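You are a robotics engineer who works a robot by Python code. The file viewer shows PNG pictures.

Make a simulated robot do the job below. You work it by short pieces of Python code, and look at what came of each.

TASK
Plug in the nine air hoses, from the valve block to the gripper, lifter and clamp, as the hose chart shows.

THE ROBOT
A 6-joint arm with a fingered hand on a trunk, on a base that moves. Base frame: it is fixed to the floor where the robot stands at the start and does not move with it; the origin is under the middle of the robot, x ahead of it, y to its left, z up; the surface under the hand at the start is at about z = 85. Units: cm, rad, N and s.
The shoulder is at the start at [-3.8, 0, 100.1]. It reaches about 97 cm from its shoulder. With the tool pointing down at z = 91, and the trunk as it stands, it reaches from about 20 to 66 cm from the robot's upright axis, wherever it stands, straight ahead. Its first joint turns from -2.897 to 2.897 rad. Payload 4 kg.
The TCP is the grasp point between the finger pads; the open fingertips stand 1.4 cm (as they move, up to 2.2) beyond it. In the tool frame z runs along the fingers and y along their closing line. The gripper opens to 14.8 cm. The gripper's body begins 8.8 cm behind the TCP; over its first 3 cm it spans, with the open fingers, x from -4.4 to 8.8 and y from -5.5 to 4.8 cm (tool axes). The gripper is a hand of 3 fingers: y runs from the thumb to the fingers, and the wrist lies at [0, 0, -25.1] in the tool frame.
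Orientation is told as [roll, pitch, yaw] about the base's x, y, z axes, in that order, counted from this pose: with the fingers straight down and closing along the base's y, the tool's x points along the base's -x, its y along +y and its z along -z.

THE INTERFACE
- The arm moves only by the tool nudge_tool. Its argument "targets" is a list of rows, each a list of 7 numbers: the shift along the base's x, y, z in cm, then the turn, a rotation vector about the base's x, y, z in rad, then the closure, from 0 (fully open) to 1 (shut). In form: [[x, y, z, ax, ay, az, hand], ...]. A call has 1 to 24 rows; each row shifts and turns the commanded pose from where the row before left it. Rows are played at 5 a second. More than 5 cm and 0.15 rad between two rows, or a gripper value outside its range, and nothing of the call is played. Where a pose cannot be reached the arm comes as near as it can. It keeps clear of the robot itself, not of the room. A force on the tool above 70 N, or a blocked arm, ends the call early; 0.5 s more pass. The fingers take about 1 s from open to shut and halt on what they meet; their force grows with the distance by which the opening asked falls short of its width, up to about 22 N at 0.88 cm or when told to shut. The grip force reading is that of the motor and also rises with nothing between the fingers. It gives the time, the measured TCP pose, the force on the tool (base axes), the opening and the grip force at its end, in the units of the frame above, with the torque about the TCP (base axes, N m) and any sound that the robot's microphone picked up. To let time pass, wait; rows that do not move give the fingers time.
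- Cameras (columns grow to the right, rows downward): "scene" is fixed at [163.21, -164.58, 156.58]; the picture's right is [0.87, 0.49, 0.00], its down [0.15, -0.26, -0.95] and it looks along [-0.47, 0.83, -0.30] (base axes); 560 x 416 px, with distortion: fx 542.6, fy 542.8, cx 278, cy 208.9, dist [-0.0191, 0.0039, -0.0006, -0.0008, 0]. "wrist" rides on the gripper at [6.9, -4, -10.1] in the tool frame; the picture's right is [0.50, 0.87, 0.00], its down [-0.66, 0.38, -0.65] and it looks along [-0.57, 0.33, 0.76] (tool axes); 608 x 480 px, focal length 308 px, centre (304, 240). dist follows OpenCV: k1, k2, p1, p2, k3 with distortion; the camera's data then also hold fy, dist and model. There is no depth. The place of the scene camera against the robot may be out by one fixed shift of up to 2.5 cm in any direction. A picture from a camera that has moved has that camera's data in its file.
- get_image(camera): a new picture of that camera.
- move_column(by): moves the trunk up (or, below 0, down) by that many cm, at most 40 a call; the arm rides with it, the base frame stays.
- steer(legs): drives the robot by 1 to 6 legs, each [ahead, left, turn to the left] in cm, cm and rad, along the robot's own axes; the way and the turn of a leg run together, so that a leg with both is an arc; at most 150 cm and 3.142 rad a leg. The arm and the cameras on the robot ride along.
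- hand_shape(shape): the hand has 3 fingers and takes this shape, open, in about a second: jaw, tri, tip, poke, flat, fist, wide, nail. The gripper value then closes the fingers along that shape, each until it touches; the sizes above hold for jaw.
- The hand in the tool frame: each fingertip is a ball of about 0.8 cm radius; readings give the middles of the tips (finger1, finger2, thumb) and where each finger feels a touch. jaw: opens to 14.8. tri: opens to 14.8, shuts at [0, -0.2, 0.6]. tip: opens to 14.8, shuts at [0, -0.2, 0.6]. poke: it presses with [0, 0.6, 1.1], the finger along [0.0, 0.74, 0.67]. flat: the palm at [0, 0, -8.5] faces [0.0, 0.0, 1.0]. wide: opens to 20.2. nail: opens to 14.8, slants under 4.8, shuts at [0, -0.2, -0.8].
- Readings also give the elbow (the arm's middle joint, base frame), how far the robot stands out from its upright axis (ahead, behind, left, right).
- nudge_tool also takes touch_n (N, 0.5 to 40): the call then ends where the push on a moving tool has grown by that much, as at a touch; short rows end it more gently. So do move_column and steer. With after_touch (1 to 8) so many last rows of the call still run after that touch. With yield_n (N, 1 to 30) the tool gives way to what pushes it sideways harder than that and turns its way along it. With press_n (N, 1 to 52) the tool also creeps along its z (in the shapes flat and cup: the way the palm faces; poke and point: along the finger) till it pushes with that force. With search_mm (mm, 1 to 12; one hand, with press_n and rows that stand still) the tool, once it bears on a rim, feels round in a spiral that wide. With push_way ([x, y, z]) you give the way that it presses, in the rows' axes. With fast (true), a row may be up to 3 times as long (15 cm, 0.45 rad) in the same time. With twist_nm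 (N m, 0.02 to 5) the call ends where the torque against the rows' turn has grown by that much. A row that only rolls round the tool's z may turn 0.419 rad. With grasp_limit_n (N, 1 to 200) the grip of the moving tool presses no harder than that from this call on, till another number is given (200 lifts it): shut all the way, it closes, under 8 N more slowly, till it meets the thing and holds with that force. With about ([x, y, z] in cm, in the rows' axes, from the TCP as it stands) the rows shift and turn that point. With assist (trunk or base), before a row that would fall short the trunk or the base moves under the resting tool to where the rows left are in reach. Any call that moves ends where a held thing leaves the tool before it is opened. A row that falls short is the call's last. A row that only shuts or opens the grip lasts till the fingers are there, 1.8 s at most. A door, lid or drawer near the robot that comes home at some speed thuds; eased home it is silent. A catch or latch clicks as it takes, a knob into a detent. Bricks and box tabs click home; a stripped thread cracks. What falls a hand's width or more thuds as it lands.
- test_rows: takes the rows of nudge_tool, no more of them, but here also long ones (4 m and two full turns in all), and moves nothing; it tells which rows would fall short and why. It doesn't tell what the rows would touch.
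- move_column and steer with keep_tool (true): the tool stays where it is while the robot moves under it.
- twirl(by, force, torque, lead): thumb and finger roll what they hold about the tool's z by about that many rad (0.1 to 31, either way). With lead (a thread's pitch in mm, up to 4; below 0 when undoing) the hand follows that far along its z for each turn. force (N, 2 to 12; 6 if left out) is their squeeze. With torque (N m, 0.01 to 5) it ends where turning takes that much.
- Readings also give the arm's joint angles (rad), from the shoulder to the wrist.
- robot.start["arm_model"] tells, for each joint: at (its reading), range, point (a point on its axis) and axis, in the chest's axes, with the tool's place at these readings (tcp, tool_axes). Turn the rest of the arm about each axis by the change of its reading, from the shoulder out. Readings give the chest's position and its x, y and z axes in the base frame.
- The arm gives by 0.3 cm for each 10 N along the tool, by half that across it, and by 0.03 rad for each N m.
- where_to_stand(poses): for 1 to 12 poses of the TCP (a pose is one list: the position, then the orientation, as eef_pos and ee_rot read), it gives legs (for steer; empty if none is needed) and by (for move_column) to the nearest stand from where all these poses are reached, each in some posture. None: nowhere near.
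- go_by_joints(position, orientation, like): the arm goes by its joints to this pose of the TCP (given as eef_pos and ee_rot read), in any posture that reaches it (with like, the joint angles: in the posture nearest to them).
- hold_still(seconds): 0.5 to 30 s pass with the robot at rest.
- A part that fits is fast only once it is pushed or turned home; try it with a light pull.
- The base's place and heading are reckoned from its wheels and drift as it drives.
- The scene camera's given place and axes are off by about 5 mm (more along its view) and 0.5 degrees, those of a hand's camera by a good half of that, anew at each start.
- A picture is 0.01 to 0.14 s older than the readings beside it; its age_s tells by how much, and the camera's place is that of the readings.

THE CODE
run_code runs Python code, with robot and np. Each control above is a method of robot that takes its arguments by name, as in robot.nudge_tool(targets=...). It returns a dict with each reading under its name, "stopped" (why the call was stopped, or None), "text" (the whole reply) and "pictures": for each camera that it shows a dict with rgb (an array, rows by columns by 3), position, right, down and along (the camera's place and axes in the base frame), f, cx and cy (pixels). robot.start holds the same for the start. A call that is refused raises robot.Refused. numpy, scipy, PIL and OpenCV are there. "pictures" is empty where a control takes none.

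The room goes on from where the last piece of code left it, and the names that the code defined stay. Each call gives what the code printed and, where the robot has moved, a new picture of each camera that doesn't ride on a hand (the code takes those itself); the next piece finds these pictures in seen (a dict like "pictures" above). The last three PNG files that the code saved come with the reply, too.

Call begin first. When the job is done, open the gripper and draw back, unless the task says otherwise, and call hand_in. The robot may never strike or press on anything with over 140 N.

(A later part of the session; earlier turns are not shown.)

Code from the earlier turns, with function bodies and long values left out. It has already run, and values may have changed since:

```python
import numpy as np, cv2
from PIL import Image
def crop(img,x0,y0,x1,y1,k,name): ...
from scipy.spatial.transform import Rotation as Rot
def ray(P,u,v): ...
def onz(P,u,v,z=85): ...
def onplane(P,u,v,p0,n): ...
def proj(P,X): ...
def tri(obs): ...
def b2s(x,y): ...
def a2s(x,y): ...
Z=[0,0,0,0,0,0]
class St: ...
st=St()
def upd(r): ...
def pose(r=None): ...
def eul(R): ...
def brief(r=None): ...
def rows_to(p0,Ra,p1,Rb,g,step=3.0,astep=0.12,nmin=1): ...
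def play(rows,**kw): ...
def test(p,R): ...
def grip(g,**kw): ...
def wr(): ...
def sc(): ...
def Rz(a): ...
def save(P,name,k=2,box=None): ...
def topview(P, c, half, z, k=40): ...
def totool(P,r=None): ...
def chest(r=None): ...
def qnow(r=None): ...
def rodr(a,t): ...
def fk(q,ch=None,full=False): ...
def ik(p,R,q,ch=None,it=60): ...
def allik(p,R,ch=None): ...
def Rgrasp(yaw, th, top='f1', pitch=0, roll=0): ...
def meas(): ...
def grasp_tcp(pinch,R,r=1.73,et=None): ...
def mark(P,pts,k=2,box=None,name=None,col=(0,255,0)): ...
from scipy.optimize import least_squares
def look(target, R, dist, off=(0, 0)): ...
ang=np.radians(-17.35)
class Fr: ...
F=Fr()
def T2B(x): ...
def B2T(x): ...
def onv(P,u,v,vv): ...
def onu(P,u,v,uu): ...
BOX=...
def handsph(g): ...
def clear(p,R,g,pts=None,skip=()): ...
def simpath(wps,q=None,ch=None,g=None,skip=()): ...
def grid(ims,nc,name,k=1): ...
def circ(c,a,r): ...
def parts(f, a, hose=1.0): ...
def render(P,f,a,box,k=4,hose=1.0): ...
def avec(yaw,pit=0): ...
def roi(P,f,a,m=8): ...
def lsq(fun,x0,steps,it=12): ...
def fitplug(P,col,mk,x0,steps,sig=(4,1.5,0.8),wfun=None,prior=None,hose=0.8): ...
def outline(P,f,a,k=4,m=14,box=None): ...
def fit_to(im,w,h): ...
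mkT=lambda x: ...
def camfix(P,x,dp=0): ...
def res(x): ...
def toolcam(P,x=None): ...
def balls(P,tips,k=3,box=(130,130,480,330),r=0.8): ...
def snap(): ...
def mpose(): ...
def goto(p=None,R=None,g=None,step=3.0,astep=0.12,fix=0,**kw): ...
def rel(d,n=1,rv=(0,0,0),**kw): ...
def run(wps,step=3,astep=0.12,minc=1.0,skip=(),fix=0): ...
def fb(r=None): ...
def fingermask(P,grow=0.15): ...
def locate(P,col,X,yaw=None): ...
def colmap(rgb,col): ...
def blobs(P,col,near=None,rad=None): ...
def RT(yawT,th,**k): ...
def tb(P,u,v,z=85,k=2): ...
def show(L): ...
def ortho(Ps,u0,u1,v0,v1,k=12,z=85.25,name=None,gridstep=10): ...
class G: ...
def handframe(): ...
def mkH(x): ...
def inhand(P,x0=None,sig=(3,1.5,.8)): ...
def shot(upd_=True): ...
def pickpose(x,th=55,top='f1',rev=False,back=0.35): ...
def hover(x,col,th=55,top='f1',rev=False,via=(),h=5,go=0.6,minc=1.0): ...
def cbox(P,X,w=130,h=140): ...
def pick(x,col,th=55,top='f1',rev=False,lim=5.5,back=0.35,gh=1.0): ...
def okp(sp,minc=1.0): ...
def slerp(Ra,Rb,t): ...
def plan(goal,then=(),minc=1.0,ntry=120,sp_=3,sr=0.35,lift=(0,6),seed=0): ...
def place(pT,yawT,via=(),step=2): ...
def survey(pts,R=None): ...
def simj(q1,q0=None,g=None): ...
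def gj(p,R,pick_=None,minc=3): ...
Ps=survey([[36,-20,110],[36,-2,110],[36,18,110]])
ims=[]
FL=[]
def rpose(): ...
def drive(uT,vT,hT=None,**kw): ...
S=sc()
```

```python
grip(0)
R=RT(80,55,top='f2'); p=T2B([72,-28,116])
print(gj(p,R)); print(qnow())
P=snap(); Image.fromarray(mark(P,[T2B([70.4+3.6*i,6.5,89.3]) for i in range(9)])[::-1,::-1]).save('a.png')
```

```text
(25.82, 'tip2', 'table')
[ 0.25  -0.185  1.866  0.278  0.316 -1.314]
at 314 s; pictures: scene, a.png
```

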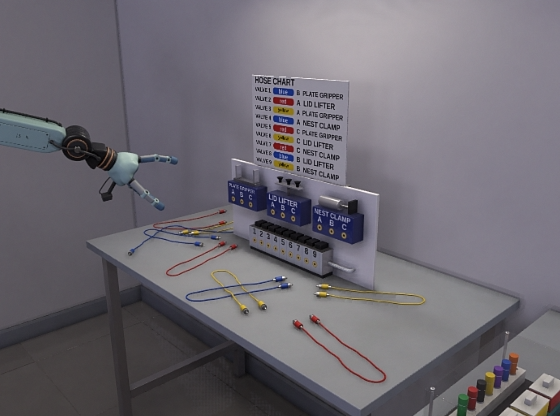

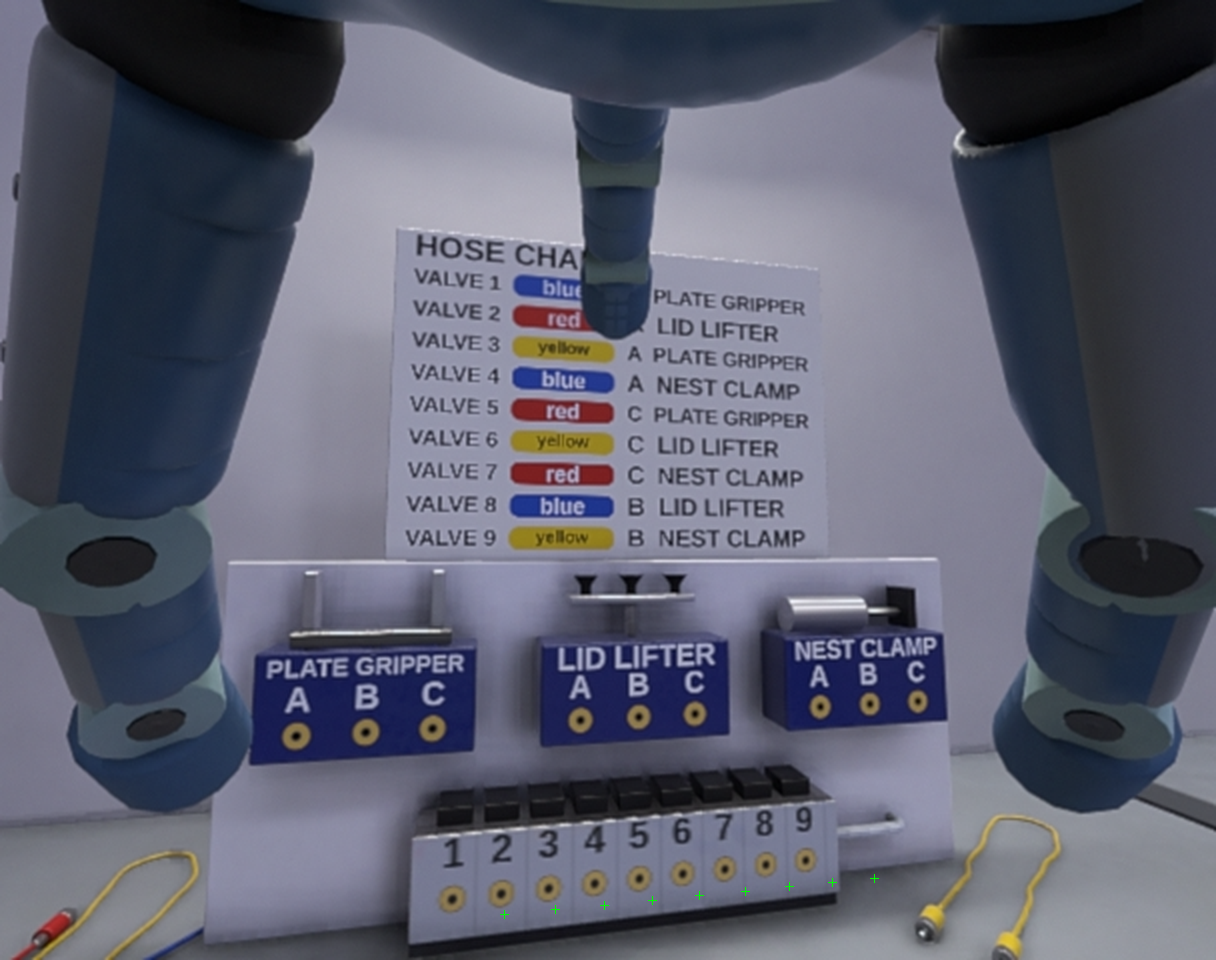

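```python
def rings(P):
    f=P['rgb'].astype(np.float32)+4; r,g,b=f[...,0],f[...,1],f[...,2]
    s=(r-b)/r; m=((s>0.17)&(g/r>0.62)&(g/r<0.95)&(r>45)).astype(np.uint8)
    cs,hier=cv2.findContours(m,cv2.RETR_CCOMP,cv2.CHAIN_APPROX_NONE); out=[]
    for i,c in enumerate(cs):
        if hier[0][i][3]>=0 or hier[0][i][2]<0 or len(c)<14: continue
        (cx,cy),(a_,b_),an=cv2.fitEllipse(c); A=cv2.contourArea(c)
        if not 0.85<A/(np.pi*a_*b_/4+1e-6)<1.1 or a_/b_<0.3: continue
        fm=np.zeros(m.shape,np.uint8); cv2.ellipse(fm,((cx,cy),(a_*.62,b_*.62),an),1,-1)
        ys,xs=np.where(fm); w=np.clip(np.percentile(r[ys,xs],85)-r[ys,xs],0,None)**1.5
        out.append((np.array([(xs*w).sum()/w.sum(),(ys*w).sum()/w.sum()]),np.array([cx,cy]),b_))
    return out
PV=[P]
for pT,yw,th in [([60,-26,112],65,42),([85,-26,112],85,42),([85,-26,100],80,60)]:
    R=RT(yw,th,top='f2'); gj(T2B(pT),R); upd(robot.nudge_tool(targets=[Z+[0]])); PV.append(snap())
PN=['v%d'%i for i in range(1,10)]+['gA','gB','gC','lA','lB','lC','cA','cB','cC']
def layout(x):
    # valve centre u, pitch, z, upper centre u, box pitch, port pitch, z, upper v
    L=[[x[0]+x[1]*(i-4),6.5,x[2]] for i in range(9)]+[[x[3]+x[4]*(b-1)+x[5]*(k-1),x[7],x[6]] for b in range(3) for k in range(3)]
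    return np.array(L)
LX=np.array([84.7,3.6,89.3,84.7,20.8,4.8,101.8,6.5])
def frameXf(y): return Rz(y[2]),np.array([y[0],y[1],0])
# first guess from the picture
g_uv={'v1':(1215-452,959-899),'v9':(1215-805,959-860),'gA':(1215-296,959-736),'cC':(1215-917,959-701)}
def r0(y):
    Rr,t=frameXf(y); L=layout(LX)@Rr.T+t
    return np.ravel([proj(P,L[PN.index(n)])[0]-np.array(uv)/2 for n,uv in g_uv.items()])
y=least_squares(r0,[0,0,ang]); print(y.x,y.fun); y=y.x
obs=[]
for i,Pi in enumerate(PV):
    Rr,t=frameXf(y); pr=proj(Pi,layout(LX)@Rr.T+t)
    for c,e,d in rings(Pi):
        j=np.linalg.norm(pr-e,axis=1).argmin()
        if np.linalg.norm(pr[j]-e)<14: obs.append((i,j,e,c))
print(len(obs))
def rb(z):
    Rr,t=frameXf(z[:3]); lx=np.r_[84.7,z[3:10]]; L=layout(lx)@Rr.T+t; dps=z[10:].reshape(-1,6); o=[]
    Qs=[]
    for Pi,d in zip(PV,dps):
        Q=dict(Pi); Q['position']=Pi['position']+d[:3]; M=Rot.from_rotvec(d[3:]).as_matrix()
        for k in ('right','down','along'): Q[k]=M@Pi[k]
        Qs.append(Q)
    for i,j,e,c in obs: o.append((proj(Qs[i],L[j])[0]-e)/0.3)
    return np.r_[np.ravel(o),(dps/[.05,.05,.05,.002,.002,.002]).ravel()]
sol=least_squares(rb,np.r_[y,LX[1:],np.zeros(6*len(PV))],loss='soft_l1'); print(sol.x[:10],np.degrees(sol.x[2]),sol.cost); print(sol.x[10:].reshape(-1,6))
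grid([mark(Pi,layout(np.r_[84.7,sol.x[3:10]])@Rz(sol.x[2]).T+np.r_[sol.x[:2],0],1)[::-1,::-1] for Pi in PV],2,'a.png')
```

```text
[-3.374  0.898 -0.265] [ 0.516 -0.599 -0.832  0.144  0.088  1.212  0.148  1.196]
61
[ -2.891   2.261  -0.276   3.613  88.938  84.707  21.083   4.817 101.359   6.526] -15.79217901049911 6.481880323571544
[[-0.006 -0.027  0.004 -0.     0.001 -0.001]
 [-0.01  -0.01  -0.01  -0.001  0.001 -0.   ]
 [ 0.007  0.014 -0.007  0.001  0.002 -0.   ]
 [ 0.008  0.023  0.012  0.002  0.003  0.   ]]
at 321 s; pictures: scene, a.png
```

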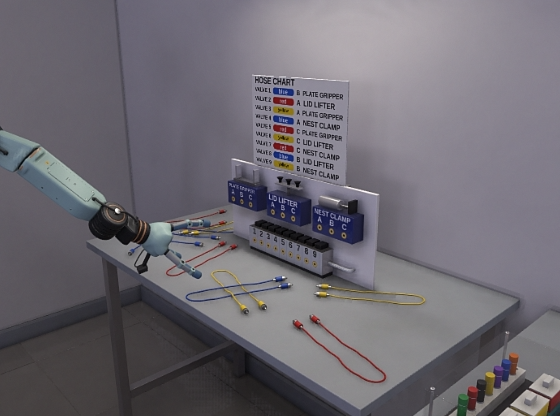

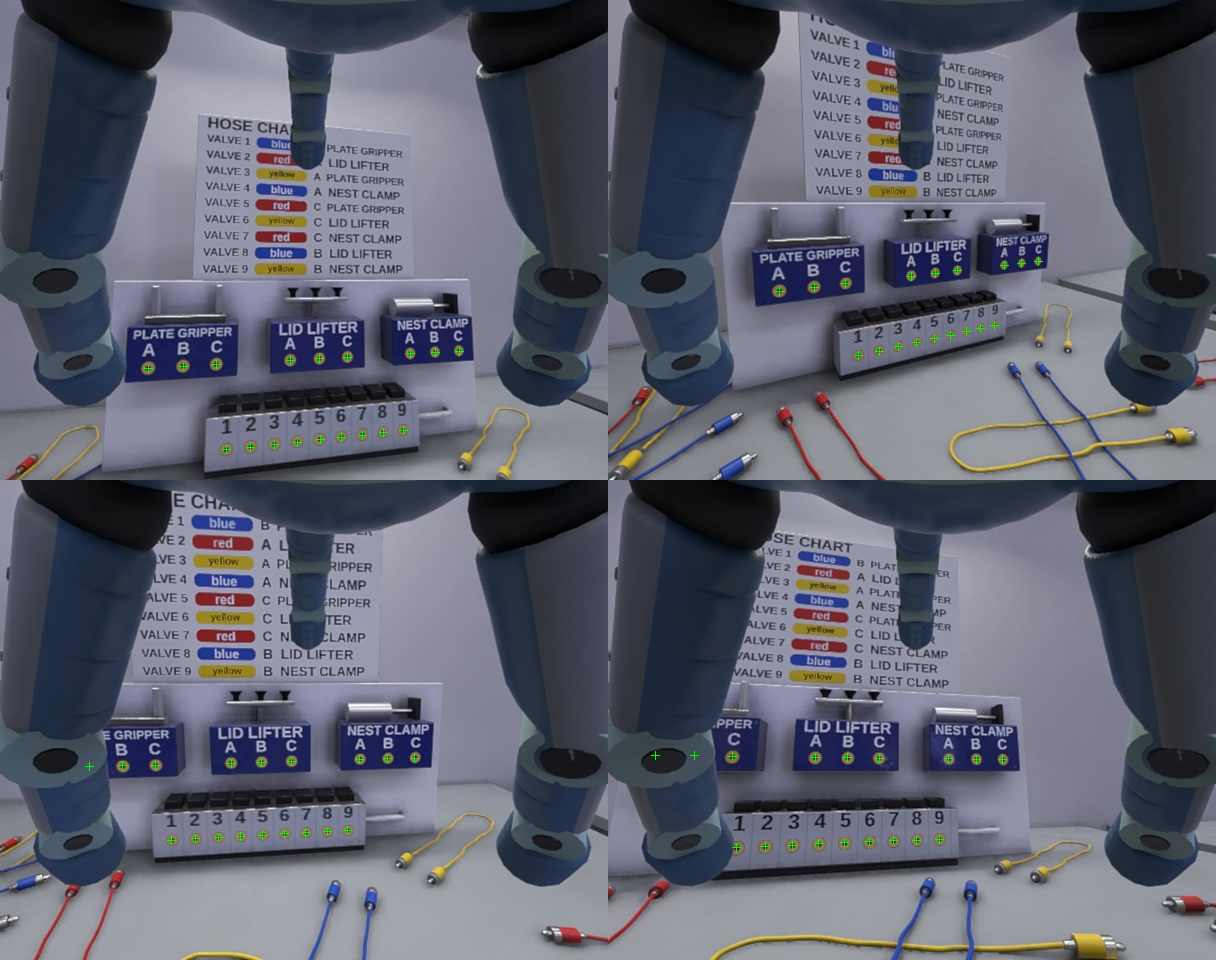

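```python
LX=np.array([84.7,3.6,89.0,84.7,21.0,4.8,101.4,6.5]); PORT=dict(zip(PN,layout(LX)))
def setframe(y): F.y=np.array(y,float); F.R=Rz(y[2]); F.t=np.array([y[0],y[1],0.])
setframe(sol.x[:3])
def register(Ps,tol=14,apply=True):
    y=F.y.copy(); L=layout(LX); R_=[rings(Pi) for Pi in Ps]; c=T2B([84.7,6.5,0])
    for it in range(2):
        obs=[]
        for i,Pi in enumerate(Ps):
            pr=proj(Pi,L@Rz(y[2]).T+np.r_[y[:2],0])
            for c_,e,d in R_[i]:
                j=np.linalg.norm(pr-e,axis=1).argmin()
                if np.linalg.norm(pr[j]-e)<(tol if it==0 else 3): obs.append((i,j,e))
        def rr(z): return np.r_[np.ravel([(proj(Ps[i],Rz(z[2])@L[j]+np.r_[z[:2],z[3]])[0]-e)/0.4 for i,j,e in obs]),(z[2]-F.y[2])/0.02,z[3]/0.1]
        s_=least_squares(rr,np.r_[y,0],loss='soft_l1'); y=s_.x[:3]
    print('register n',len(obs),'shift at panel',(Rz(y[2])@[84.7,6.5,0]+np.r_[y[:2],0]-c)@F.R,'dz',s_.x[3].round(3),'dyaw',np.degrees(y[2]-F.y[2]).round(2),'rms',(np.sqrt(np.mean(s_.fun**2))*.4).round(2))
    if apply: setframe(y)
register(PV)
for k in ('grip','lift','clamp'): pass
BOX.update(grip=([56.3,6.4,99.0],[71.1,12,107.6]),lift=([77.3,6.4,99.0],[92.1,12,107.6]),clamp=([98.3,6.4,99.0],[113.1,12,107.6]),valve=([67.3,6.4,85],[102.1,12,93.8]),table=([15,-32.5,80],[152,38.5,85]))
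BL=np.array([b[0] for b in BOX.values()],float); BH=np.array([b[1] for b in BOX.values()],float)
grip(0.8); gj(T2B([66,-45,122]),RT(90,20,top='f2'))
p,h=rpose(); print(B2T(p),np.degrees(h-F.y[2]))
CH={}
def chrel():
    p,h=rpose(); cp,cR=chest(); return Rz(-h)@(cp-p),Rz(-h)@cR
CH[0]=chrel()
for by,k in ((-7,-7),(-7,-14)):
    r=upd(robot.move_column(by=by)); CH[k]=chrel(); print(k,CH[k][0],CH[k][1][:,0],r['stands out'],r['stopped'],r['eef_pos'],r['trunk travel left (down, up)'])
print(CH[0])
```

```text
register n 61 shift at panel [-0.008  0.035  0.   ] dz -0.037 dyaw -0.01 rms 0.43
[ 61.825 -84.832   0.   ] 88.33909439985567
-7 [-5.791  0.212 93.1  ] [ 0.974 -0.    -0.225] [44.9, 31.7, 35.6, 26.0] None [48.35, -59.01, 115.23] [-7.6, 24.1]
-14 [-4.381  0.163 86.26 ] [ 0.97  -0.    -0.243] [44.8, 30.8, 35.6, 26.0] None [48.42, -58.93, 108.07] [-0.6, 31.1]
(array([ -6.815,   0.236, 100.39 ]), array([[ 0.98 ,  0.   ,  0.197],
       [-0.   ,  1.   ,  0.   ],
       [-0.197,  0.   ,  0.98 ]]))
at 329 s; pictures: scene
```

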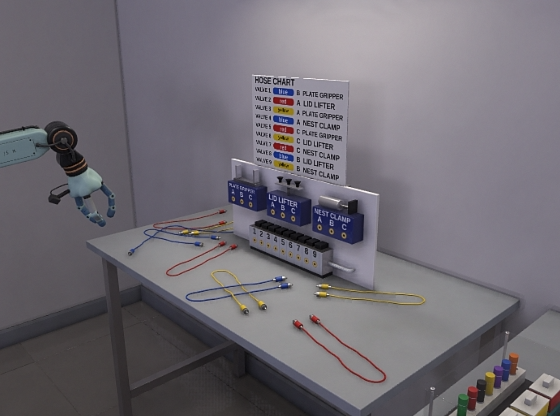

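```python
def chat(uT,vT,k,hT=90):
    Rr=F.R@Rz(np.radians(hT)); c,cR=CH[k] if k in CH else (CH[0][0]+[-1,0,k],CH[0][1]); return T2B([uT,vT,0])+Rr@c,Rr@cR
for k in (-14,-7,0,15):
  for (uT,vT) in ((60,-58),(60,-66)):
    ch=chat(uT,vT,k); o=[]
    for pT in ([60,3,90],[75,3,90],[85,3,90],[60,3,102.4],[85,3,102.4],[60,-15,87],[30,22,87]):
        sols=[q for q in allik(T2B(pT),RT(90,50),ch) if abs(q[3])<1.6]
        o.append(str(sols[0][2:5].round(2)) if sols else 'none')
    print(k,uT,vT,*o)
```

```text
-14 60 -58 [1.91 0.03 0.14] [1.82 1.11 0.39] [1.67 1.16 0.58] [1.65 0.01 0.48] [1.4  0.84 0.8 ] [ 2.48 -0.3  -0.02] [ 0.57 -0.64  0.79]
-14 60 -66 [1.62 0.01 0.23] [1.53 0.83 0.4 ] [1.36 0.95 0.57] [1.35 0.01 0.56] [1.06 0.68 0.83] [ 2.26 -0.28 -0.02] none
-7 60 -58 [ 1.95 -0.13 -0.03] [1.86 1.52 0.32] [1.71 1.38 0.5 ] [1.76 0.02 0.3 ] [1.52 0.95 0.66] [ 2.54 -0.03 -0.29] [ 0.59 -0.68  0.69]
-7 60 -66 [1.65 0.05 0.09] [1.56 1.12 0.3 ] [1.4  1.12 0.48] [1.46 0.01 0.4 ] [1.19 0.76 0.68] [ 2.31 -0.03 -0.23] none
0 60 -58 [ 1.97 -0.02 -0.2 ] [ 1.88 -1.12 -0.33] [ 1.73 -1.47 -0.46] [1.85 0.05 0.11] [1.61 1.14 0.53] none [ 0.56 -0.72  0.6 ]
0 60 -66 [ 1.67 -0.07 -0.06] [ 1.58 -1.55 -0.25] [1.42 1.36 0.41] [1.55 0.02 0.22] [1.29 0.89 0.54] [ 2.32 -0.01 -0.44] none
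15 60 -58 [ 1.92 -0.01 -0.5 ] [ 1.83 -0.59 -0.5 ] [ 1.68 -0.97 -0.52] [ 1.95 -0.02 -0.25] [ 1.7  -1.38 -0.45] [ 2.47 -0.01 -1.01] none
15 60 -66 [ 1.61 -0.01 -0.3 ] [ 1.52 -0.79 -0.34] [ 1.36 -1.25 -0.39] [ 1.64 -0.04 -0.09] [1.38 1.42 0.39] [ 2.23 -0.01 -0.79] none
at 329 s; pictures: none, as the robot has not moved
```

```python
upd(robot.move_column(by=4)); CH[-10]=chrel()
drive(55,-72,90); drive(55,-60,90,touch_n=10)
grip(0)
def regview(uT=75,apply=True,tol=25):
    p,h=rpose(); ur=B2T(p)[0]; yw=np.degrees(np.arctan2(60,uT-ur))
    pT=np.array([uT,6.5,0])-np.r_[avec(np.radians(yw))[:2]*26,0]; pT[2]=110
    if st.g!=0: grip(0)
    gj(T2B(pT),RT(yw,40,top='f2'),lambda q:q[4]>0); upd(robot.nudge_tool(targets=[Z+[0]])); P=snap(); register([P],tol); return P
P=regview(); Image.fromarray(mark(P,T2B(layout(LX)))[::-1,::-1]).save('a.png')
```

```text
robot at T [ 54.803 -71.77 ] 90.3 [44.9, 31.4, 35.6, 26.0] None
robot at T [ 54.93  -60.323] 90.2 [44.8, 31.4, 35.6, 26.0] None
register n 18 shift at panel [-0.458 -0.175  0.   ] dz 0.117 dyaw 0.54 rms 0.18
at 339 s; pictures: scene, a.png
```

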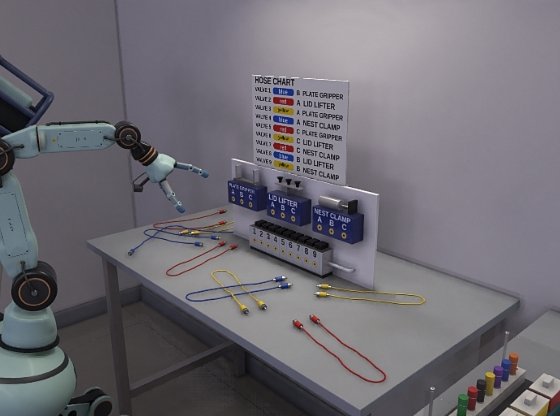

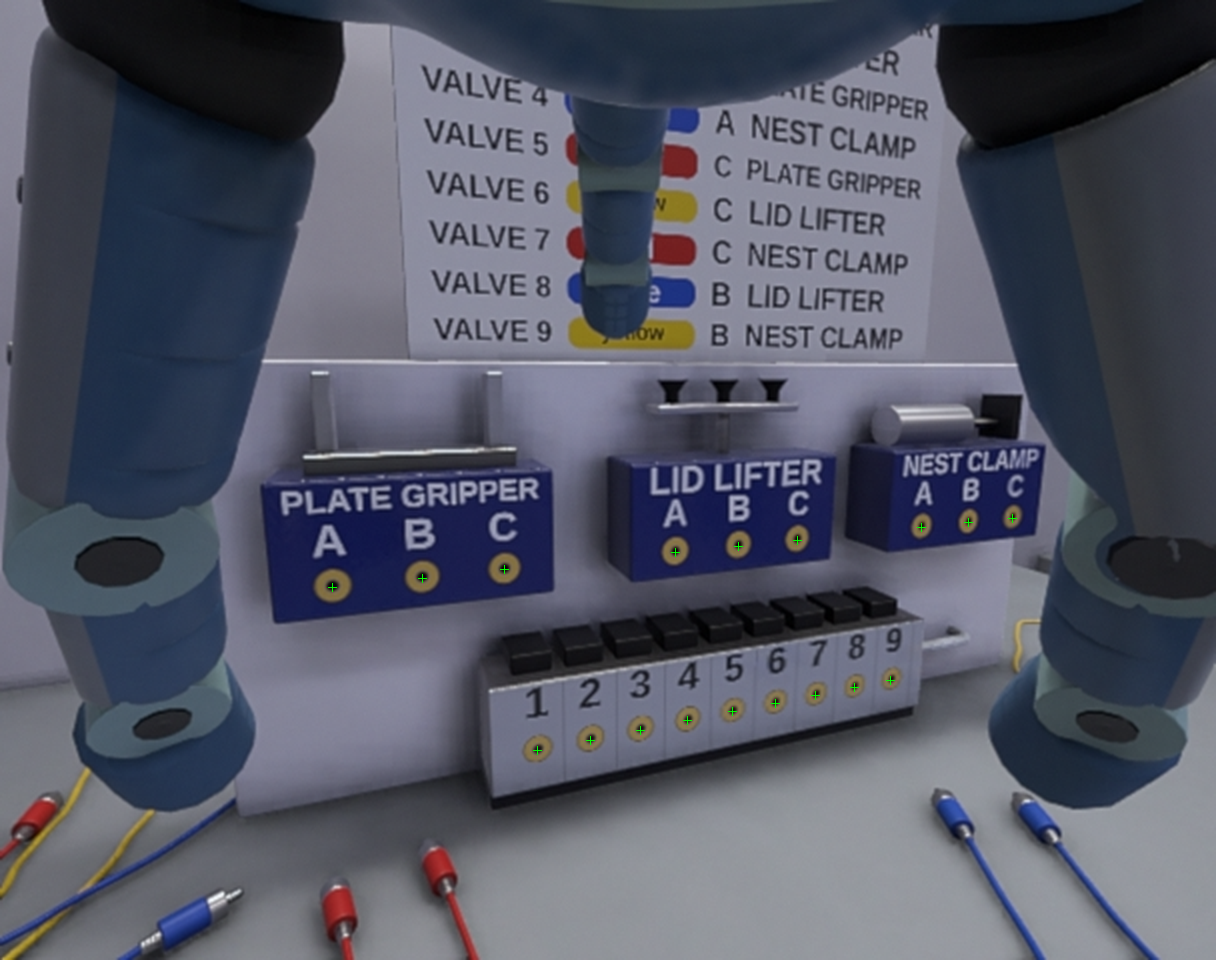

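```python
def xT(u,v,yawT): return np.r_[T2B([u,v,0])[:2],np.radians(yawT)+F.y[2]]
def approach(x,col,th=50,top='f1',rev=False,nexts=(),h=5,go=0.6,hh=10):
    pg,Rg=pickpose(x,th,top,rev); ph=pg+[0,0,hh]; best=None
    for q in allik(ph,Rg):
        sp=simpath([(pg+[0,0,0.3],Rg),(pg+[0,0,5],Rg)]+list(nexts),q=q,g=0.82,skip=('table',))
        c=(not okp(sp,0.3))*10+sp['maxstep']+0.05*np.abs(q-qnow()).sum()+0.3*(sp['margin']<0.3)
        if best is None or c<best[0]: best=(c,q,sp)
    assert best is not None,'no ik'
    print('approach',best[1].round(2),best[2])
    if st.g!=go: grip(go)
    q=best[1]
    sp=simpath([(ph,Rg)])
    if okp(sp,2) and np.abs(sp['q']-q).max()<0.1: run([(ph,Rg)])
    else:
        p0,Ra=mpose()
        if simj(q)[0]<=2.5 and p0[2]<104:
            pT=B2T(p0); pT[1]=min(pT[1],-4); pT[2]=106; run([(T2B(pT),Ra)])
        gj(ph,Rg,lambda s:np.abs(s-q).max()<0.05,minc=2)
    run([(pg+[0,0,h],Rg)],minc=0.5)
    P=snap(); bl=blobs(P,col,x[:2],2.5)
    x2,e=locate(P,col,bl[0][:2] if bl else x[:2],x[2]); show([(x2,e)])
    ims.append(outline(P,*mkT(x2),k=3,box=cbox(P,mkT(x2)[0])))
    return x2,e
def inspose(port,gap,roll=0,x=None,off=(0,0,0),dpitch=0,dyaw=0):
    # tool pose that puts the collar's face 'gap' cm in front of the port, the plug square to it
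    f,a=mkH(G.x if x is None else x); o,B=handframe()
    l=B[:,1]-a*np.dot(a,B[:,1]); l/=np.linalg.norm(l); Bt=np.c_[a,l,np.cross(a,l)]
    Wd=F.R@Rz(np.pi/2+dyaw)@rodr(np.array([0,1.,0]),-dpitch)@rodr(np.array([1.,0,0]),np.radians(roll))
    R=Wd@Bt.T
    return T2B(PORT[port]+[0,-gap,0]+np.array(off))-R@f,R
ims=[]
G.th,G.top,G.rev=50,'f1',False; G.x=np.array([2.1,0,0,0,0])
x,e=approach(xT(63.9,2.3,95),'r',nexts=[inspose('v2',4)])
pick(x,'r',50,'f1')
grid(ims,4,'a.png')
```

```text
approach [0.27 0.02 1.76 0.87 0.41 0.04] {'q': array([ 0.46,  0.14,  1.83,  1.33,  0.42, -0.47]), 'maxstep': 0.12, 'margin': 0.67, 'err': 0.0, 'min5': 0.3, 'cl': (2.25, 'j0', 'grip')}
Traceback (most recent call last):
  File "code47", line 34, in <module>
    x,e=approach(xT(63.9,2.3,95),'r',nexts=[inspose('v2',4)])
        ~~~~~~~~^^^^^^^^^^^^^^^^^^^^^^^^^^^^^^^^^^^^^^^^^^^^^
  File "code47", line 19, in approach
    gj(ph,Rg,lambda s:np.abs(s-q).max()<0.05,minc=2)
    ~~^^^^^^^^^^^^^^^^^^^^^^^^^^^^^^^^^^^^^^^^^^^^^^
  File "code39", line 11, in gj
    q=sols[0]; cl=simj(q); assert cl[0]>minc,(cl,q)
                                  ^^^^^^^^^^
AssertionError: ((0.76, 'tip0', 'grip'), array([0.268, 0.022, 1.759, 0.87 , 0.409, 0.037]))
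at 341 s; pictures: scene
```

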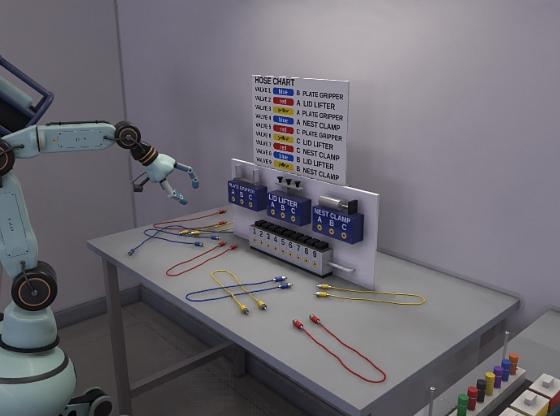

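```python
def approach(x,col,th=50,top='f1',rev=False,nexts=(),h=4.5,go=0.62,hh=8):
    pg,Rg=pickpose(x,th,top,rev); ph=pg+[0,0,h]-hh*Rg[:,2]; best=None
    pT=B2T(ph)
    if pT[0]>44 and pT[0]<125 and pT[1]>-5: pT[1]=-5; ph=T2B(pT)
    for q in allik(ph,Rg):
        sp=simpath([(pg+[0,0,h],Rg),(pg+[0,0,0.3],Rg),(pg+[0,0,5],Rg)]+list(nexts),q=q,g=0.82,skip=('table',))
        c=(not okp(sp,0.3))*10+sp['maxstep']+0.05*np.abs(q-qnow()).sum()+0.3*(sp['margin']<0.3)
        if best is None or c<best[0]: best=(c,q,sp)
    assert best is not None,'no ik'
    print('approach',best[1].round(2),best[2])
    q=best[1]
    sp=simpath([(ph,Rg)],g=min(go,st.g))
    if okp(sp,2) and np.abs(sp['q']-q).max()<0.1:
        if st.g<go: grip(go)
        run([(ph,Rg)])
    else:
        if st.g<go: grip(go)
        p0,Ra=mpose()
        if simj(q)[0]<=3.5:
            pT=B2T(p0); pT[1]=min(pT[1],-6); pT[2]=max(104,pT[2]); run([(T2B(pT),Ra)])
        gj(ph,Rg,lambda s:np.abs(s-q).max()<0.05,minc=2.5)
    if st.g!=go: grip(go)
    run([(pg+[0,0,h],Rg)],minc=0.5)
    P=snap(); bl=blobs(P,col,x[:2],2.5)
    x2,e=locate(P,col,bl[0][:2] if bl else x[:2],x[2]); show([(x2,e)])
    ims.append(outline(P,*mkT(x2),k=3,box=cbox(P,mkT(x2)[0])))
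    return x2,e
x,e=approach(xT(63.9,2.3,95),'r',nexts=[inspose('v2',4)])
assert e<0.1
pick(x,'r',50,'f1')
grid(ims,4,'a.png')
```

```text
approach [ 0.34 -0.13  1.98  1.06  0.43 -0.19] {'q': array([ 0.46,  0.14,  1.83,  1.33,  0.42, -0.47]), 'maxstep': 0.12, 'margin': 0.6, 'err': 0.0, 'min5': 0.3, 'cl': (2.3, 'tip0', 'valve')}
T [63.87  2.3 ] yawT 101.1 e 0.01
touch at [-0.063  0.058  0.247]
r [1.522 1.652 1.74 ] z [0.43 0.47 0.62] w 1.84 gf 2.4 F [-0.6, 0.3, 0.6] touch [None, [-1.1, 0.08, 0.61], [-0.5, -1.12, 0.66]] [] None
low [-0.104  0.041  0.023]
   inhand [ 2.212 -0.028 -0.182  0.065  0.059] 0.005
r [0.774 1.434 1.47 ] z [0.25 0.46 0.51] w 1.71 gf 5.7 F [0.7, -0.7, 0.9] touch [None, [-1.05, 0.25, 0.56], [-0.28, -1.05, 0.71]] [] None
r [0.774 1.434 1.47 ] z [0.25 0.46 0.51] w 1.67 gf 5.1 F [-0.2, 0.2, -1.2] touch [None, [-1.04, 0.33, 0.6], [-0.3, -1.02, 0.56]] [] None
   inhand [ 2.219 -0.013 -0.167  0.049  0.065] 0.013
at 356 s; pictures: scene, a.png
```

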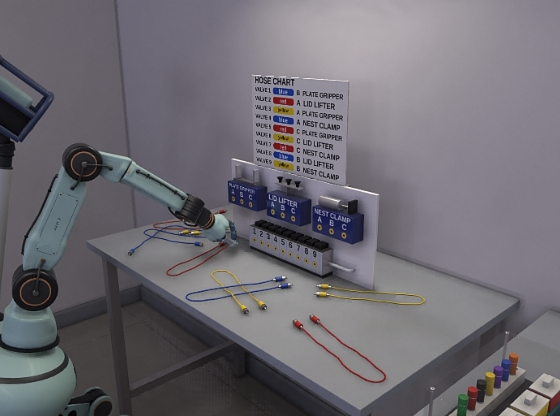

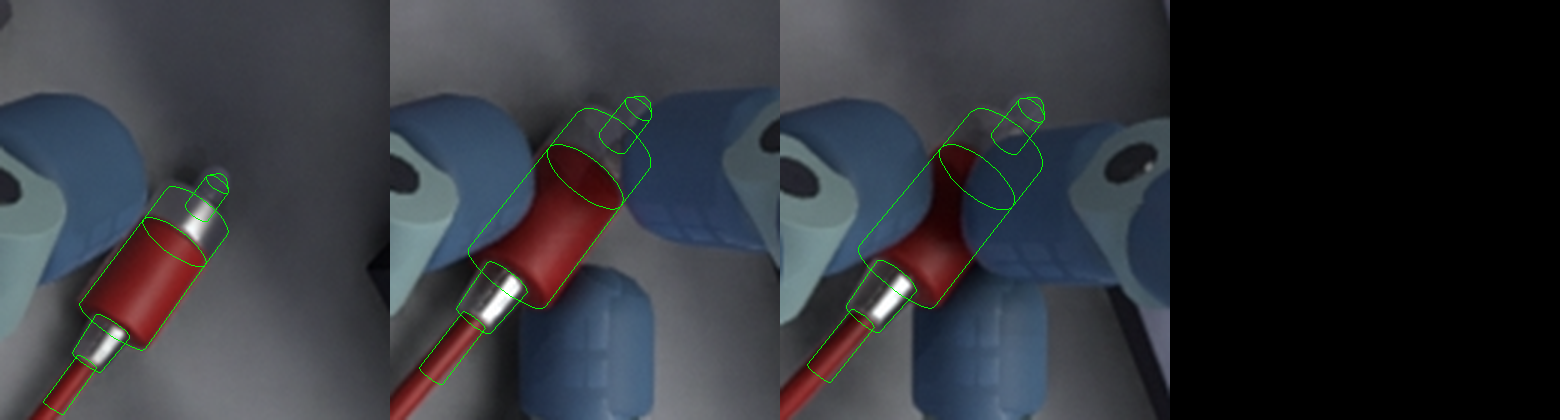

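```python
ims=[]
run([inspose('v2',6,off=(-7,0,0.5)),inspose('v2',4)],step=1.5,minc=0.5)
P=shot(); register([P],apply=False)
run([inspose('v2',2.2)],step=1,minc=0.5,fix=1)
P=shot(); register([P],apply=False); fb()
mark(P,T2B(layout(LX)),name='a.png'); grid(ims,4,'b.png')
```

```text
inhand [ 2.221 -0.009 -0.322 -0.002  0.115] 0.015
register n 0 shift at panel [-0.005  0.478  0.   ] dz 0.0 dyaw 0.0 rms 0.0
   inhand [ 2.248 -0.002 -0.328  0.025  0.134] 0.017
register n 0 shift at panel [-0.035  0.651  0.   ] dz 0.0 dyaw 0.0 rms 0.0
r [0.774 1.503 1.47 ] z [0.25 0.59 0.51] w 1.59 gf 5.3 F [-0.3, 0.1, -0.5] touch [None, [-1.1, 0.23, 0.73], [-0.42, -1.08, 0.6]] [] None
at 359 s; pictures: scene, a.png, b.png
```

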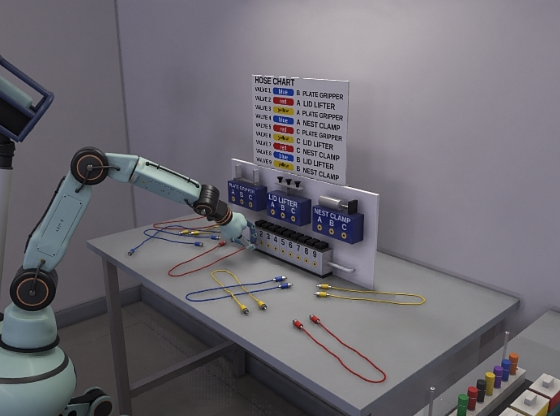

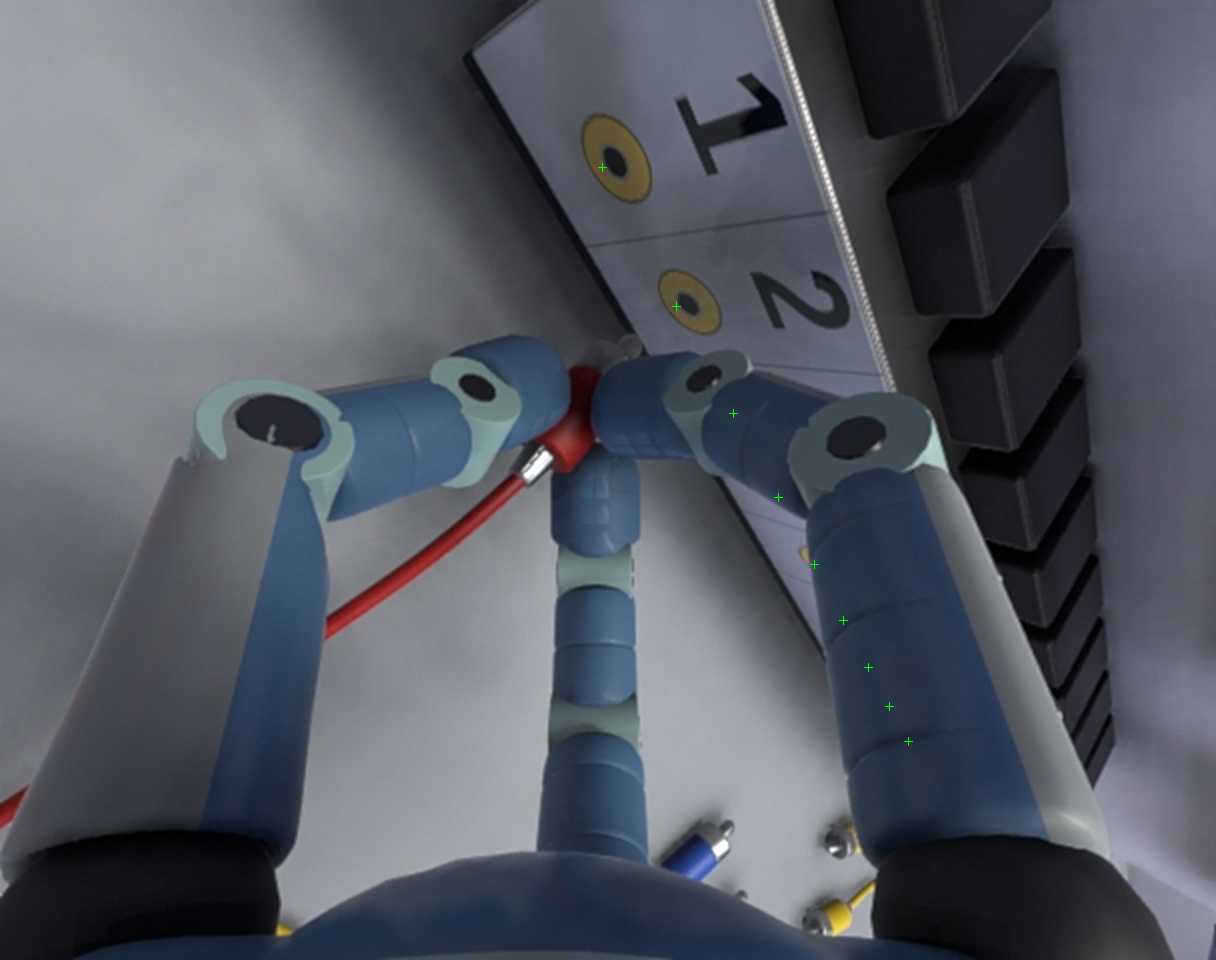

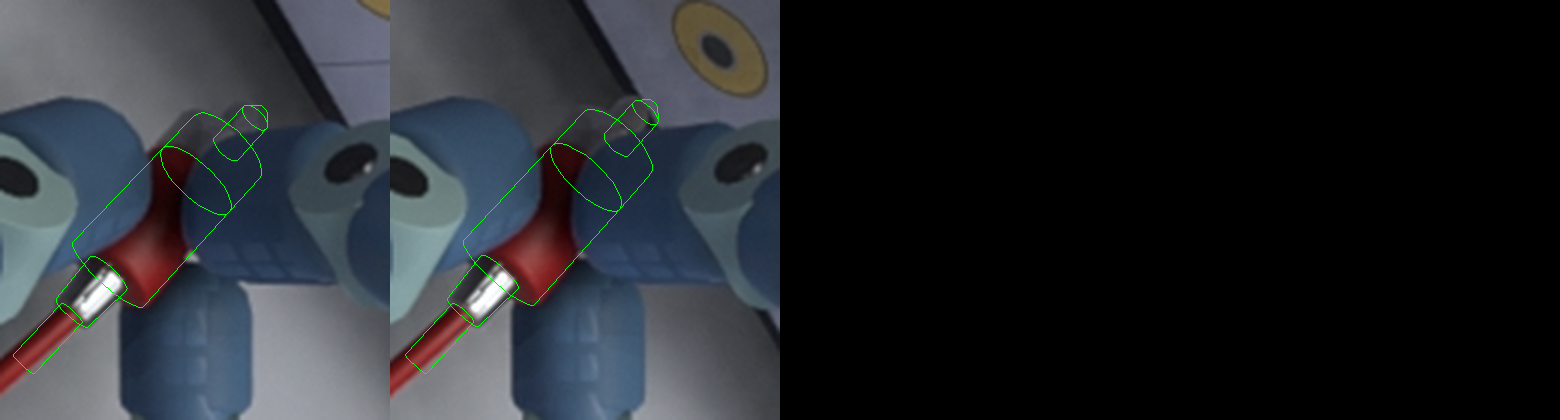

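```python
def ringmap(rgb):
    f=rgb.astype(np.float32)+4; r,g,b=f[...,0],f[...,1],f[...,2]
    return (r+g)/2-b   # yellowness, linear across edges
def ringedges(P,c,R_=0.95,fm=None):
    # sub-pixel outer edge of the brass ring near the T-frame point c, along 36 spokes
    ym=cv2.GaussianBlur(ringmap(P['rgb']),(0,0),0.6); fm=fingermask(P,0.1) if fm is None else fm; pts=[]
    rs=np.linspace(0.5,1.45,48)
    for t in np.arange(0,2*np.pi,np.pi/18):
        uv=proj(P,T2B(c+np.outer(rs,[np.cos(t),0,np.sin(t)]))).astype(np.float32)
        if cv2.remap(fm,uv[None,:,0],uv[None,:,1],cv2.INTER_NEAREST,borderValue=0)[0,:38].min()<1: continue
        v=cv2.remap(ym,uv[None,:,0],uv[None,:,1],cv2.INTER_LINEAR)[0]; i=v.argmax(); lo=np.median(v[-6:])
        if v[i]-lo<20 or v[i]<12 or lo>5: continue
        mid=(np.percentile(v[v>(v[i]+lo)/2],60)+lo)/2; j=i+np.argmax(v[i:]<mid)
        if j<=i: continue
        w=(v[j-1]-mid)/(v[j-1]-v[j]); pts.append(uv[j-1]*(1-w)+uv[j]*w)
    return np.array(pts)
def portfit(P,port,R_=None,d0=None,span=8,pv=0.25,quiet=False):
    fm=fingermask(P,0.1); d=np.zeros(3) if d0 is None else np.array(d0,float)
    names=[n for n in PN if np.linalg.norm(PORT[n]-PORT[port])<span and n not in DONE]
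    cam=B2T(P['position'])
    for it in range(3):
        E={n:ringedges(P,PORT[n]+d,fm=fm) for n in names}; E={n:e for n,e in E.items() if len(e)>=10}
        if not E: return None
        D={n:np.array([ray(P,*uv) for uv in e])@F.R for n,e in E.items()}
        def rr(z):
            o=[]
            for n,dd in D.items():
                X=cam+dd*((6.5+z[1]-cam[1])/dd[:,1])[:,None]; o.append((np.hypot(X[:,0]-PORT[n][0]-z[0],X[:,2]-PORT[n][2]-z[2])-(z[3] if R_ is None else R_))/0.03)
            return np.r_[np.concatenate(o),(z[1]-(0 if d0 is None else d0[1]))/pv,(z[3]-.95)/1]
        s_=least_squares(rr,np.r_[d,.95],loss='soft_l1'); d=s_.x[:3]
    if not quiet: print('   port',port,'d',d,'R',s_.x[3].round(3),{n:len(e) for n,e in E.items()},'rms',(np.sqrt(np.mean(s_.fun**2))*.03).round(3))
    return d
DONE=set()
d=portfit(P,'v2')
def faceview(P,port,d,half=2.5,k=90):
    n=int(2*half*k); a_=-half+(np.arange(n)+.5)/k; U,V=np.meshgrid(a_,-a_); c=PORT[port]+d
    uv=proj(P,T2B(np.c_[c[0]+U.ravel(),np.full(U.size,c[1]),c[2]+V.ravel()])).reshape(n,n,2).astype(np.float32)
    im=cv2.remap(P['rgb'],uv[...,0],uv[...,1],cv2.INTER_CUBIC)
    im=np.clip((im/255.)**0.75*255*1.15,0,255).astype(np.uint8)
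    im[n//2,::6]=(0,255,0); im[::6,n//2]=(0,255,0)
    return im
Image.fromarray(np.hstack([faceview(P,'v2',d,1.5,150),faceview(P,'v1',d,1.5,150)])).save('a.png')
```

```text
port v2 d [0.007 0.138 0.323] R 0.92 {'v1': 36, 'v2': 36} rms 0.009
at 359 s; pictures: a.png
```

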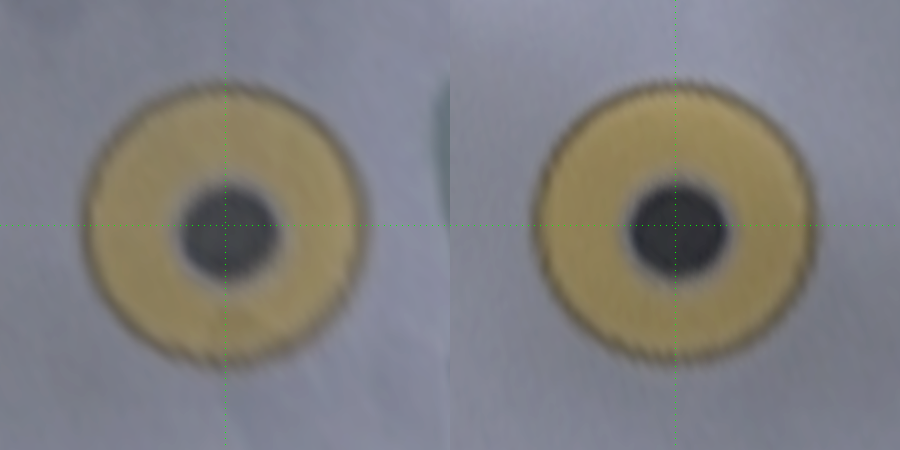

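```python
def campose(P):
    Q=toolcam(P); Rt=np.c_[P['right'],P['down'],P['along']]@np.c_[Q['right'],Q['down'],Q['along']].T
    return P['position']-Rt@Q['position'],Rt
def state(P,port,d,x=None):
    pt,Rt=campose(P); f,a=mkH(G.x if x is None else x); fT=B2T(pt+Rt@f)-PORT[port]-d; aT=(Rt@a)@F.R
    tipT=fT+aT*0.8
    print('   face gap %.2f tip du %.2f dz %.2f yaw %.1f pitch %.1f'%(-fT[1],tipT[0],tipT[2],np.degrees(np.arctan2(-aT[0],aT[1])),np.degrees(np.arcsin(aT[2]))))
    return fT,aT
def align(P,port,d,gap,roll=0,**kw):
    pt,Rt=campose(P); p,R=inspose(port,gap,roll,off=d,**kw)
    dp=p-pt; rv=Rot.from_matrix(R@Rt.T).as_rotvec()
    n=max(2,int(np.ceil(max(np.linalg.norm(dp)/0.5,np.linalg.norm(rv)/0.04))))
    return rel(dp,n,rv,touch_n=3)
def view(P,port,d,k=5,box=(250,125,375,255),ol=True):
    Q=dict(P); Q['rgb']=np.clip((P['rgb']/255.)**0.65*255*1.05,0,255).astype(np.uint8)
    if G.top=='th': box=(225,125,350,255)
    im=outline(toolcam(Q),*mkH(G.x),k=k,box=box) if ol else mark(Q,[],k,box)
    u,v=(proj(P,T2B(PORT[port]+d))[0]-box[:2]+.5)*k-.5; cv2.drawMarker(im,(int(round(u)),int(round(v))),(255,0,255),cv2.MARKER_CROSS,7,1)
    return im
def sense(port,d=None,keep=True):
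    P=snap(); x,e=inhand(P); G.x=x; d2=portfit(P,port,0.92,d,pv=0.25 if d is None else 0.08); d=d if d2 is None else d2
    print('   inhand',x,round(e,3)); state(P,port,d)
    if keep: ims.append(view(P,port,d,ol=False)); ims.append(view(P,port,d))
    return P,d
ims=[]
P,d=sense('v2',keep=False)
r=align(P,'v2',d,1.9); P,d=sense('v2',d)
r=align(P,'v2',d,1.2); P,d=sense('v2',d); fb()
grid(ims,2,'a.png')
```

```text
port v2 d [0.008 0.138 0.322] R 0.95 {'v1': 36, 'v2': 36} rms 0.009
   inhand [ 2.248 -0.002 -0.328  0.025  0.134] 0.016
   face gap 2.37 tip du -0.10 dz -0.18 yaw 1.5 pitch 0.9
   port v2 d [0.052 0.142 0.257] R 0.95 {'v1': 36, 'v2': 36} rms 0.012
   inhand [ 2.229  0.016 -0.244  0.04   0.099] 0.019
   face gap 1.90 tip du 0.06 dz -0.03 yaw 1.0 pitch -2.0
   port v2 d [0.028 0.162 0.291] R 0.95 {'v1': 36, 'v2': 27} rms 0.025
   inhand [ 2.232  0.019 -0.255  0.028  0.08 ] 0.019
   face gap 1.29 tip du -0.06 dz -0.08 yaw -0.4 pitch -1.4
r [0.774 1.348 1.47 ] z [0.25 0.49 0.51] w 1.64 gf 5.6 F [0.5, 0.5, -0.7] touch [None, [-1.11, 0.22, 0.6], [-0.4, -1.12, 0.52]] [] None
at 361 s; pictures: scene, a.png
```

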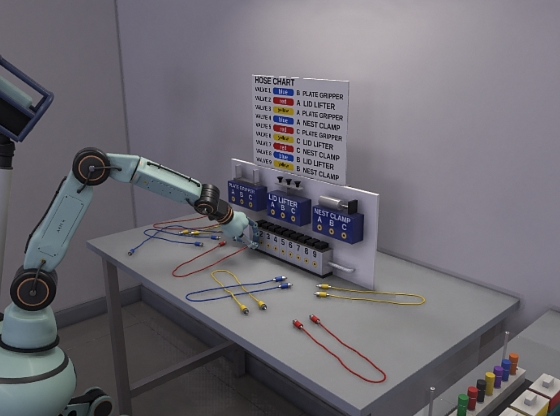

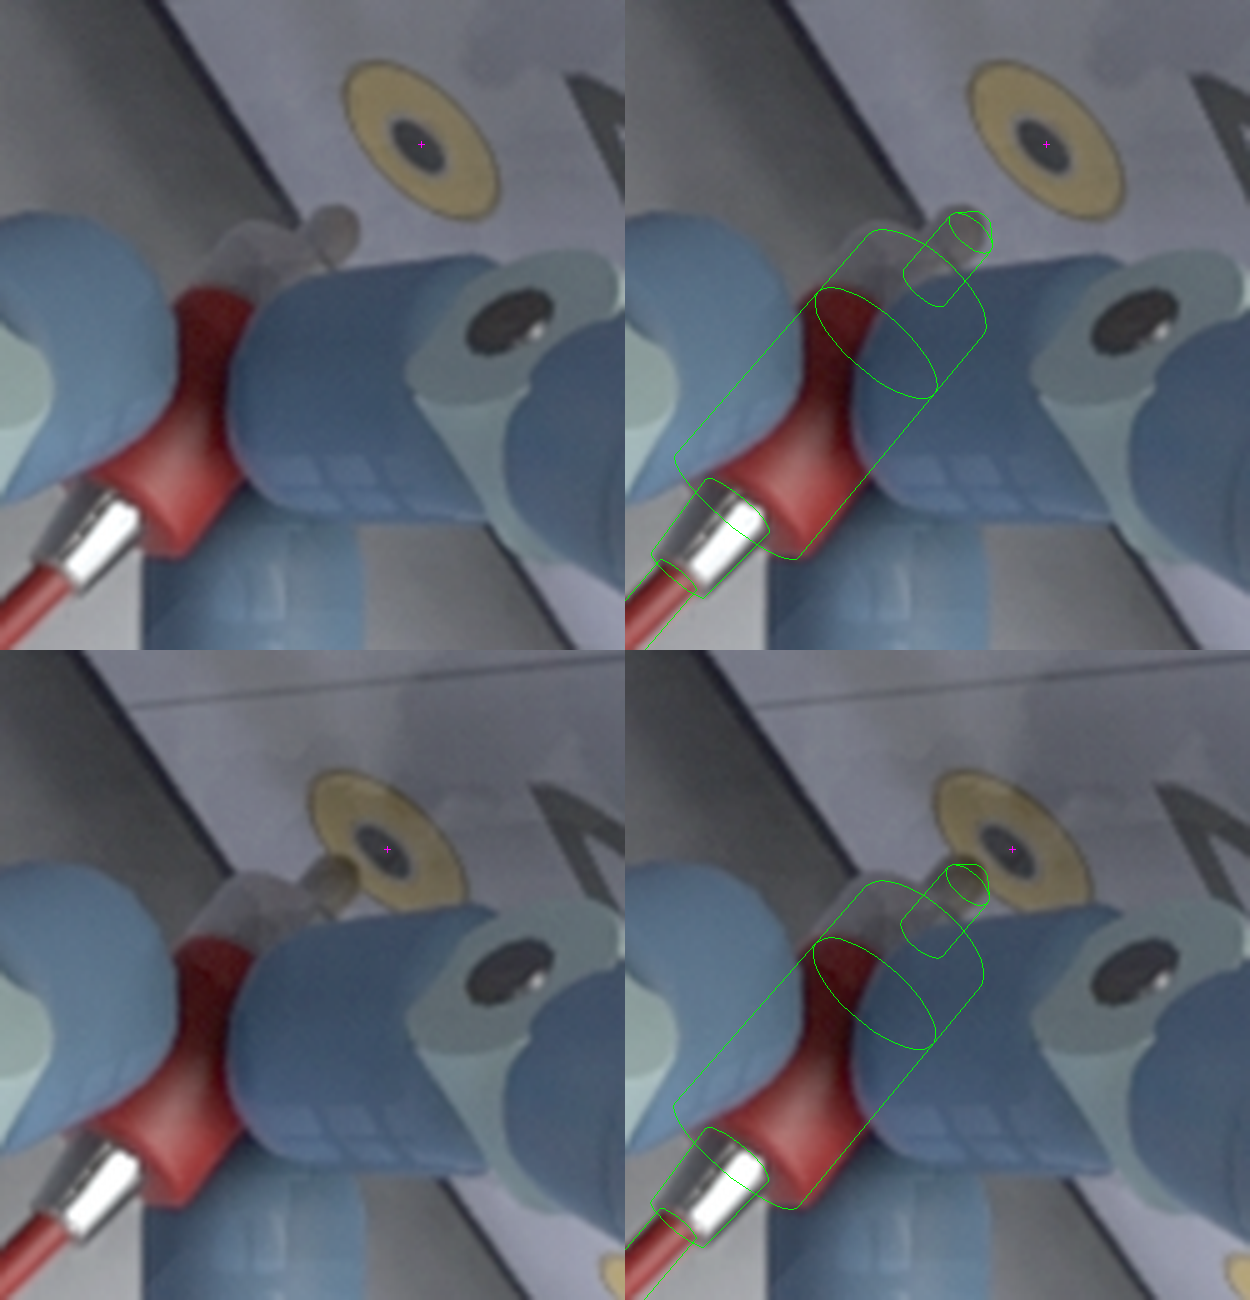

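```python
def relT(d,n=1,**kw): return rel(F.R@np.array(d,float),n,**kw)
def fT_(r=None): 
    r=r or st.r; print('   F(T)',np.array(r['force'])@F.R,'pos',B2T(mpose()[0]),'w',r['gripper_width'],'gf',r['finger_force'],[l for l in r['text'].split('\n') if not l.split(':')[0] in ('t','eef_pos','ee_rot','force','moment','gripper_width','finger_force','shape','fingertips','joint angles','elbow','trunk travel left (down, up)','robot x, y, heading','stands out','chest position','chest axes',"joints allow a turn about the tool's z of")])
ims=[]
relT([0.1,0,0.12],2); fT_()
r=relT([0,0.6,0],6,touch_n=2); fT_(); P,d=sense('v2',d)
if not r['stopped']:
    r=relT([0,0.7,0],7,touch_n=2); fT_(); P,d=sense('v2',d)
grid(ims,2,'a.png')
```

```text
F(T) [ 0.316 -0.017 -0.3  ] pos [74.047  3.308 90.622] w 1.62 gf 5.4 ['touch: [-, [-1.0, 0.2, 0.57], [-0.42, -1.07, 0.59]]']
   F(T) [-0.359 -1.342 -0.3  ] pos [73.992  3.839 90.643] w 1.64 gf 5.5 ['touch: [-, [-1.12, 0.02, 0.61], [-0.38, -1.16, 0.59]]', "stopped in row 6: the force on the tool changed by as much as was asked; the commanded pose now lies on the row's line, as far along as the tool got"]
   port v2 d [-0.004  0.117  0.361] R 0.95 {'v1': 36, 'v2': 21, 'v4': 25} rms 0.026
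   inhand [ 2.187  0.018 -0.299  0.014  0.089] 0.014
   face gap 0.74 tip du 0.14 dz 0.04 yaw -1.2 pitch -0.8
at 364 s; pictures: scene, a.png
```

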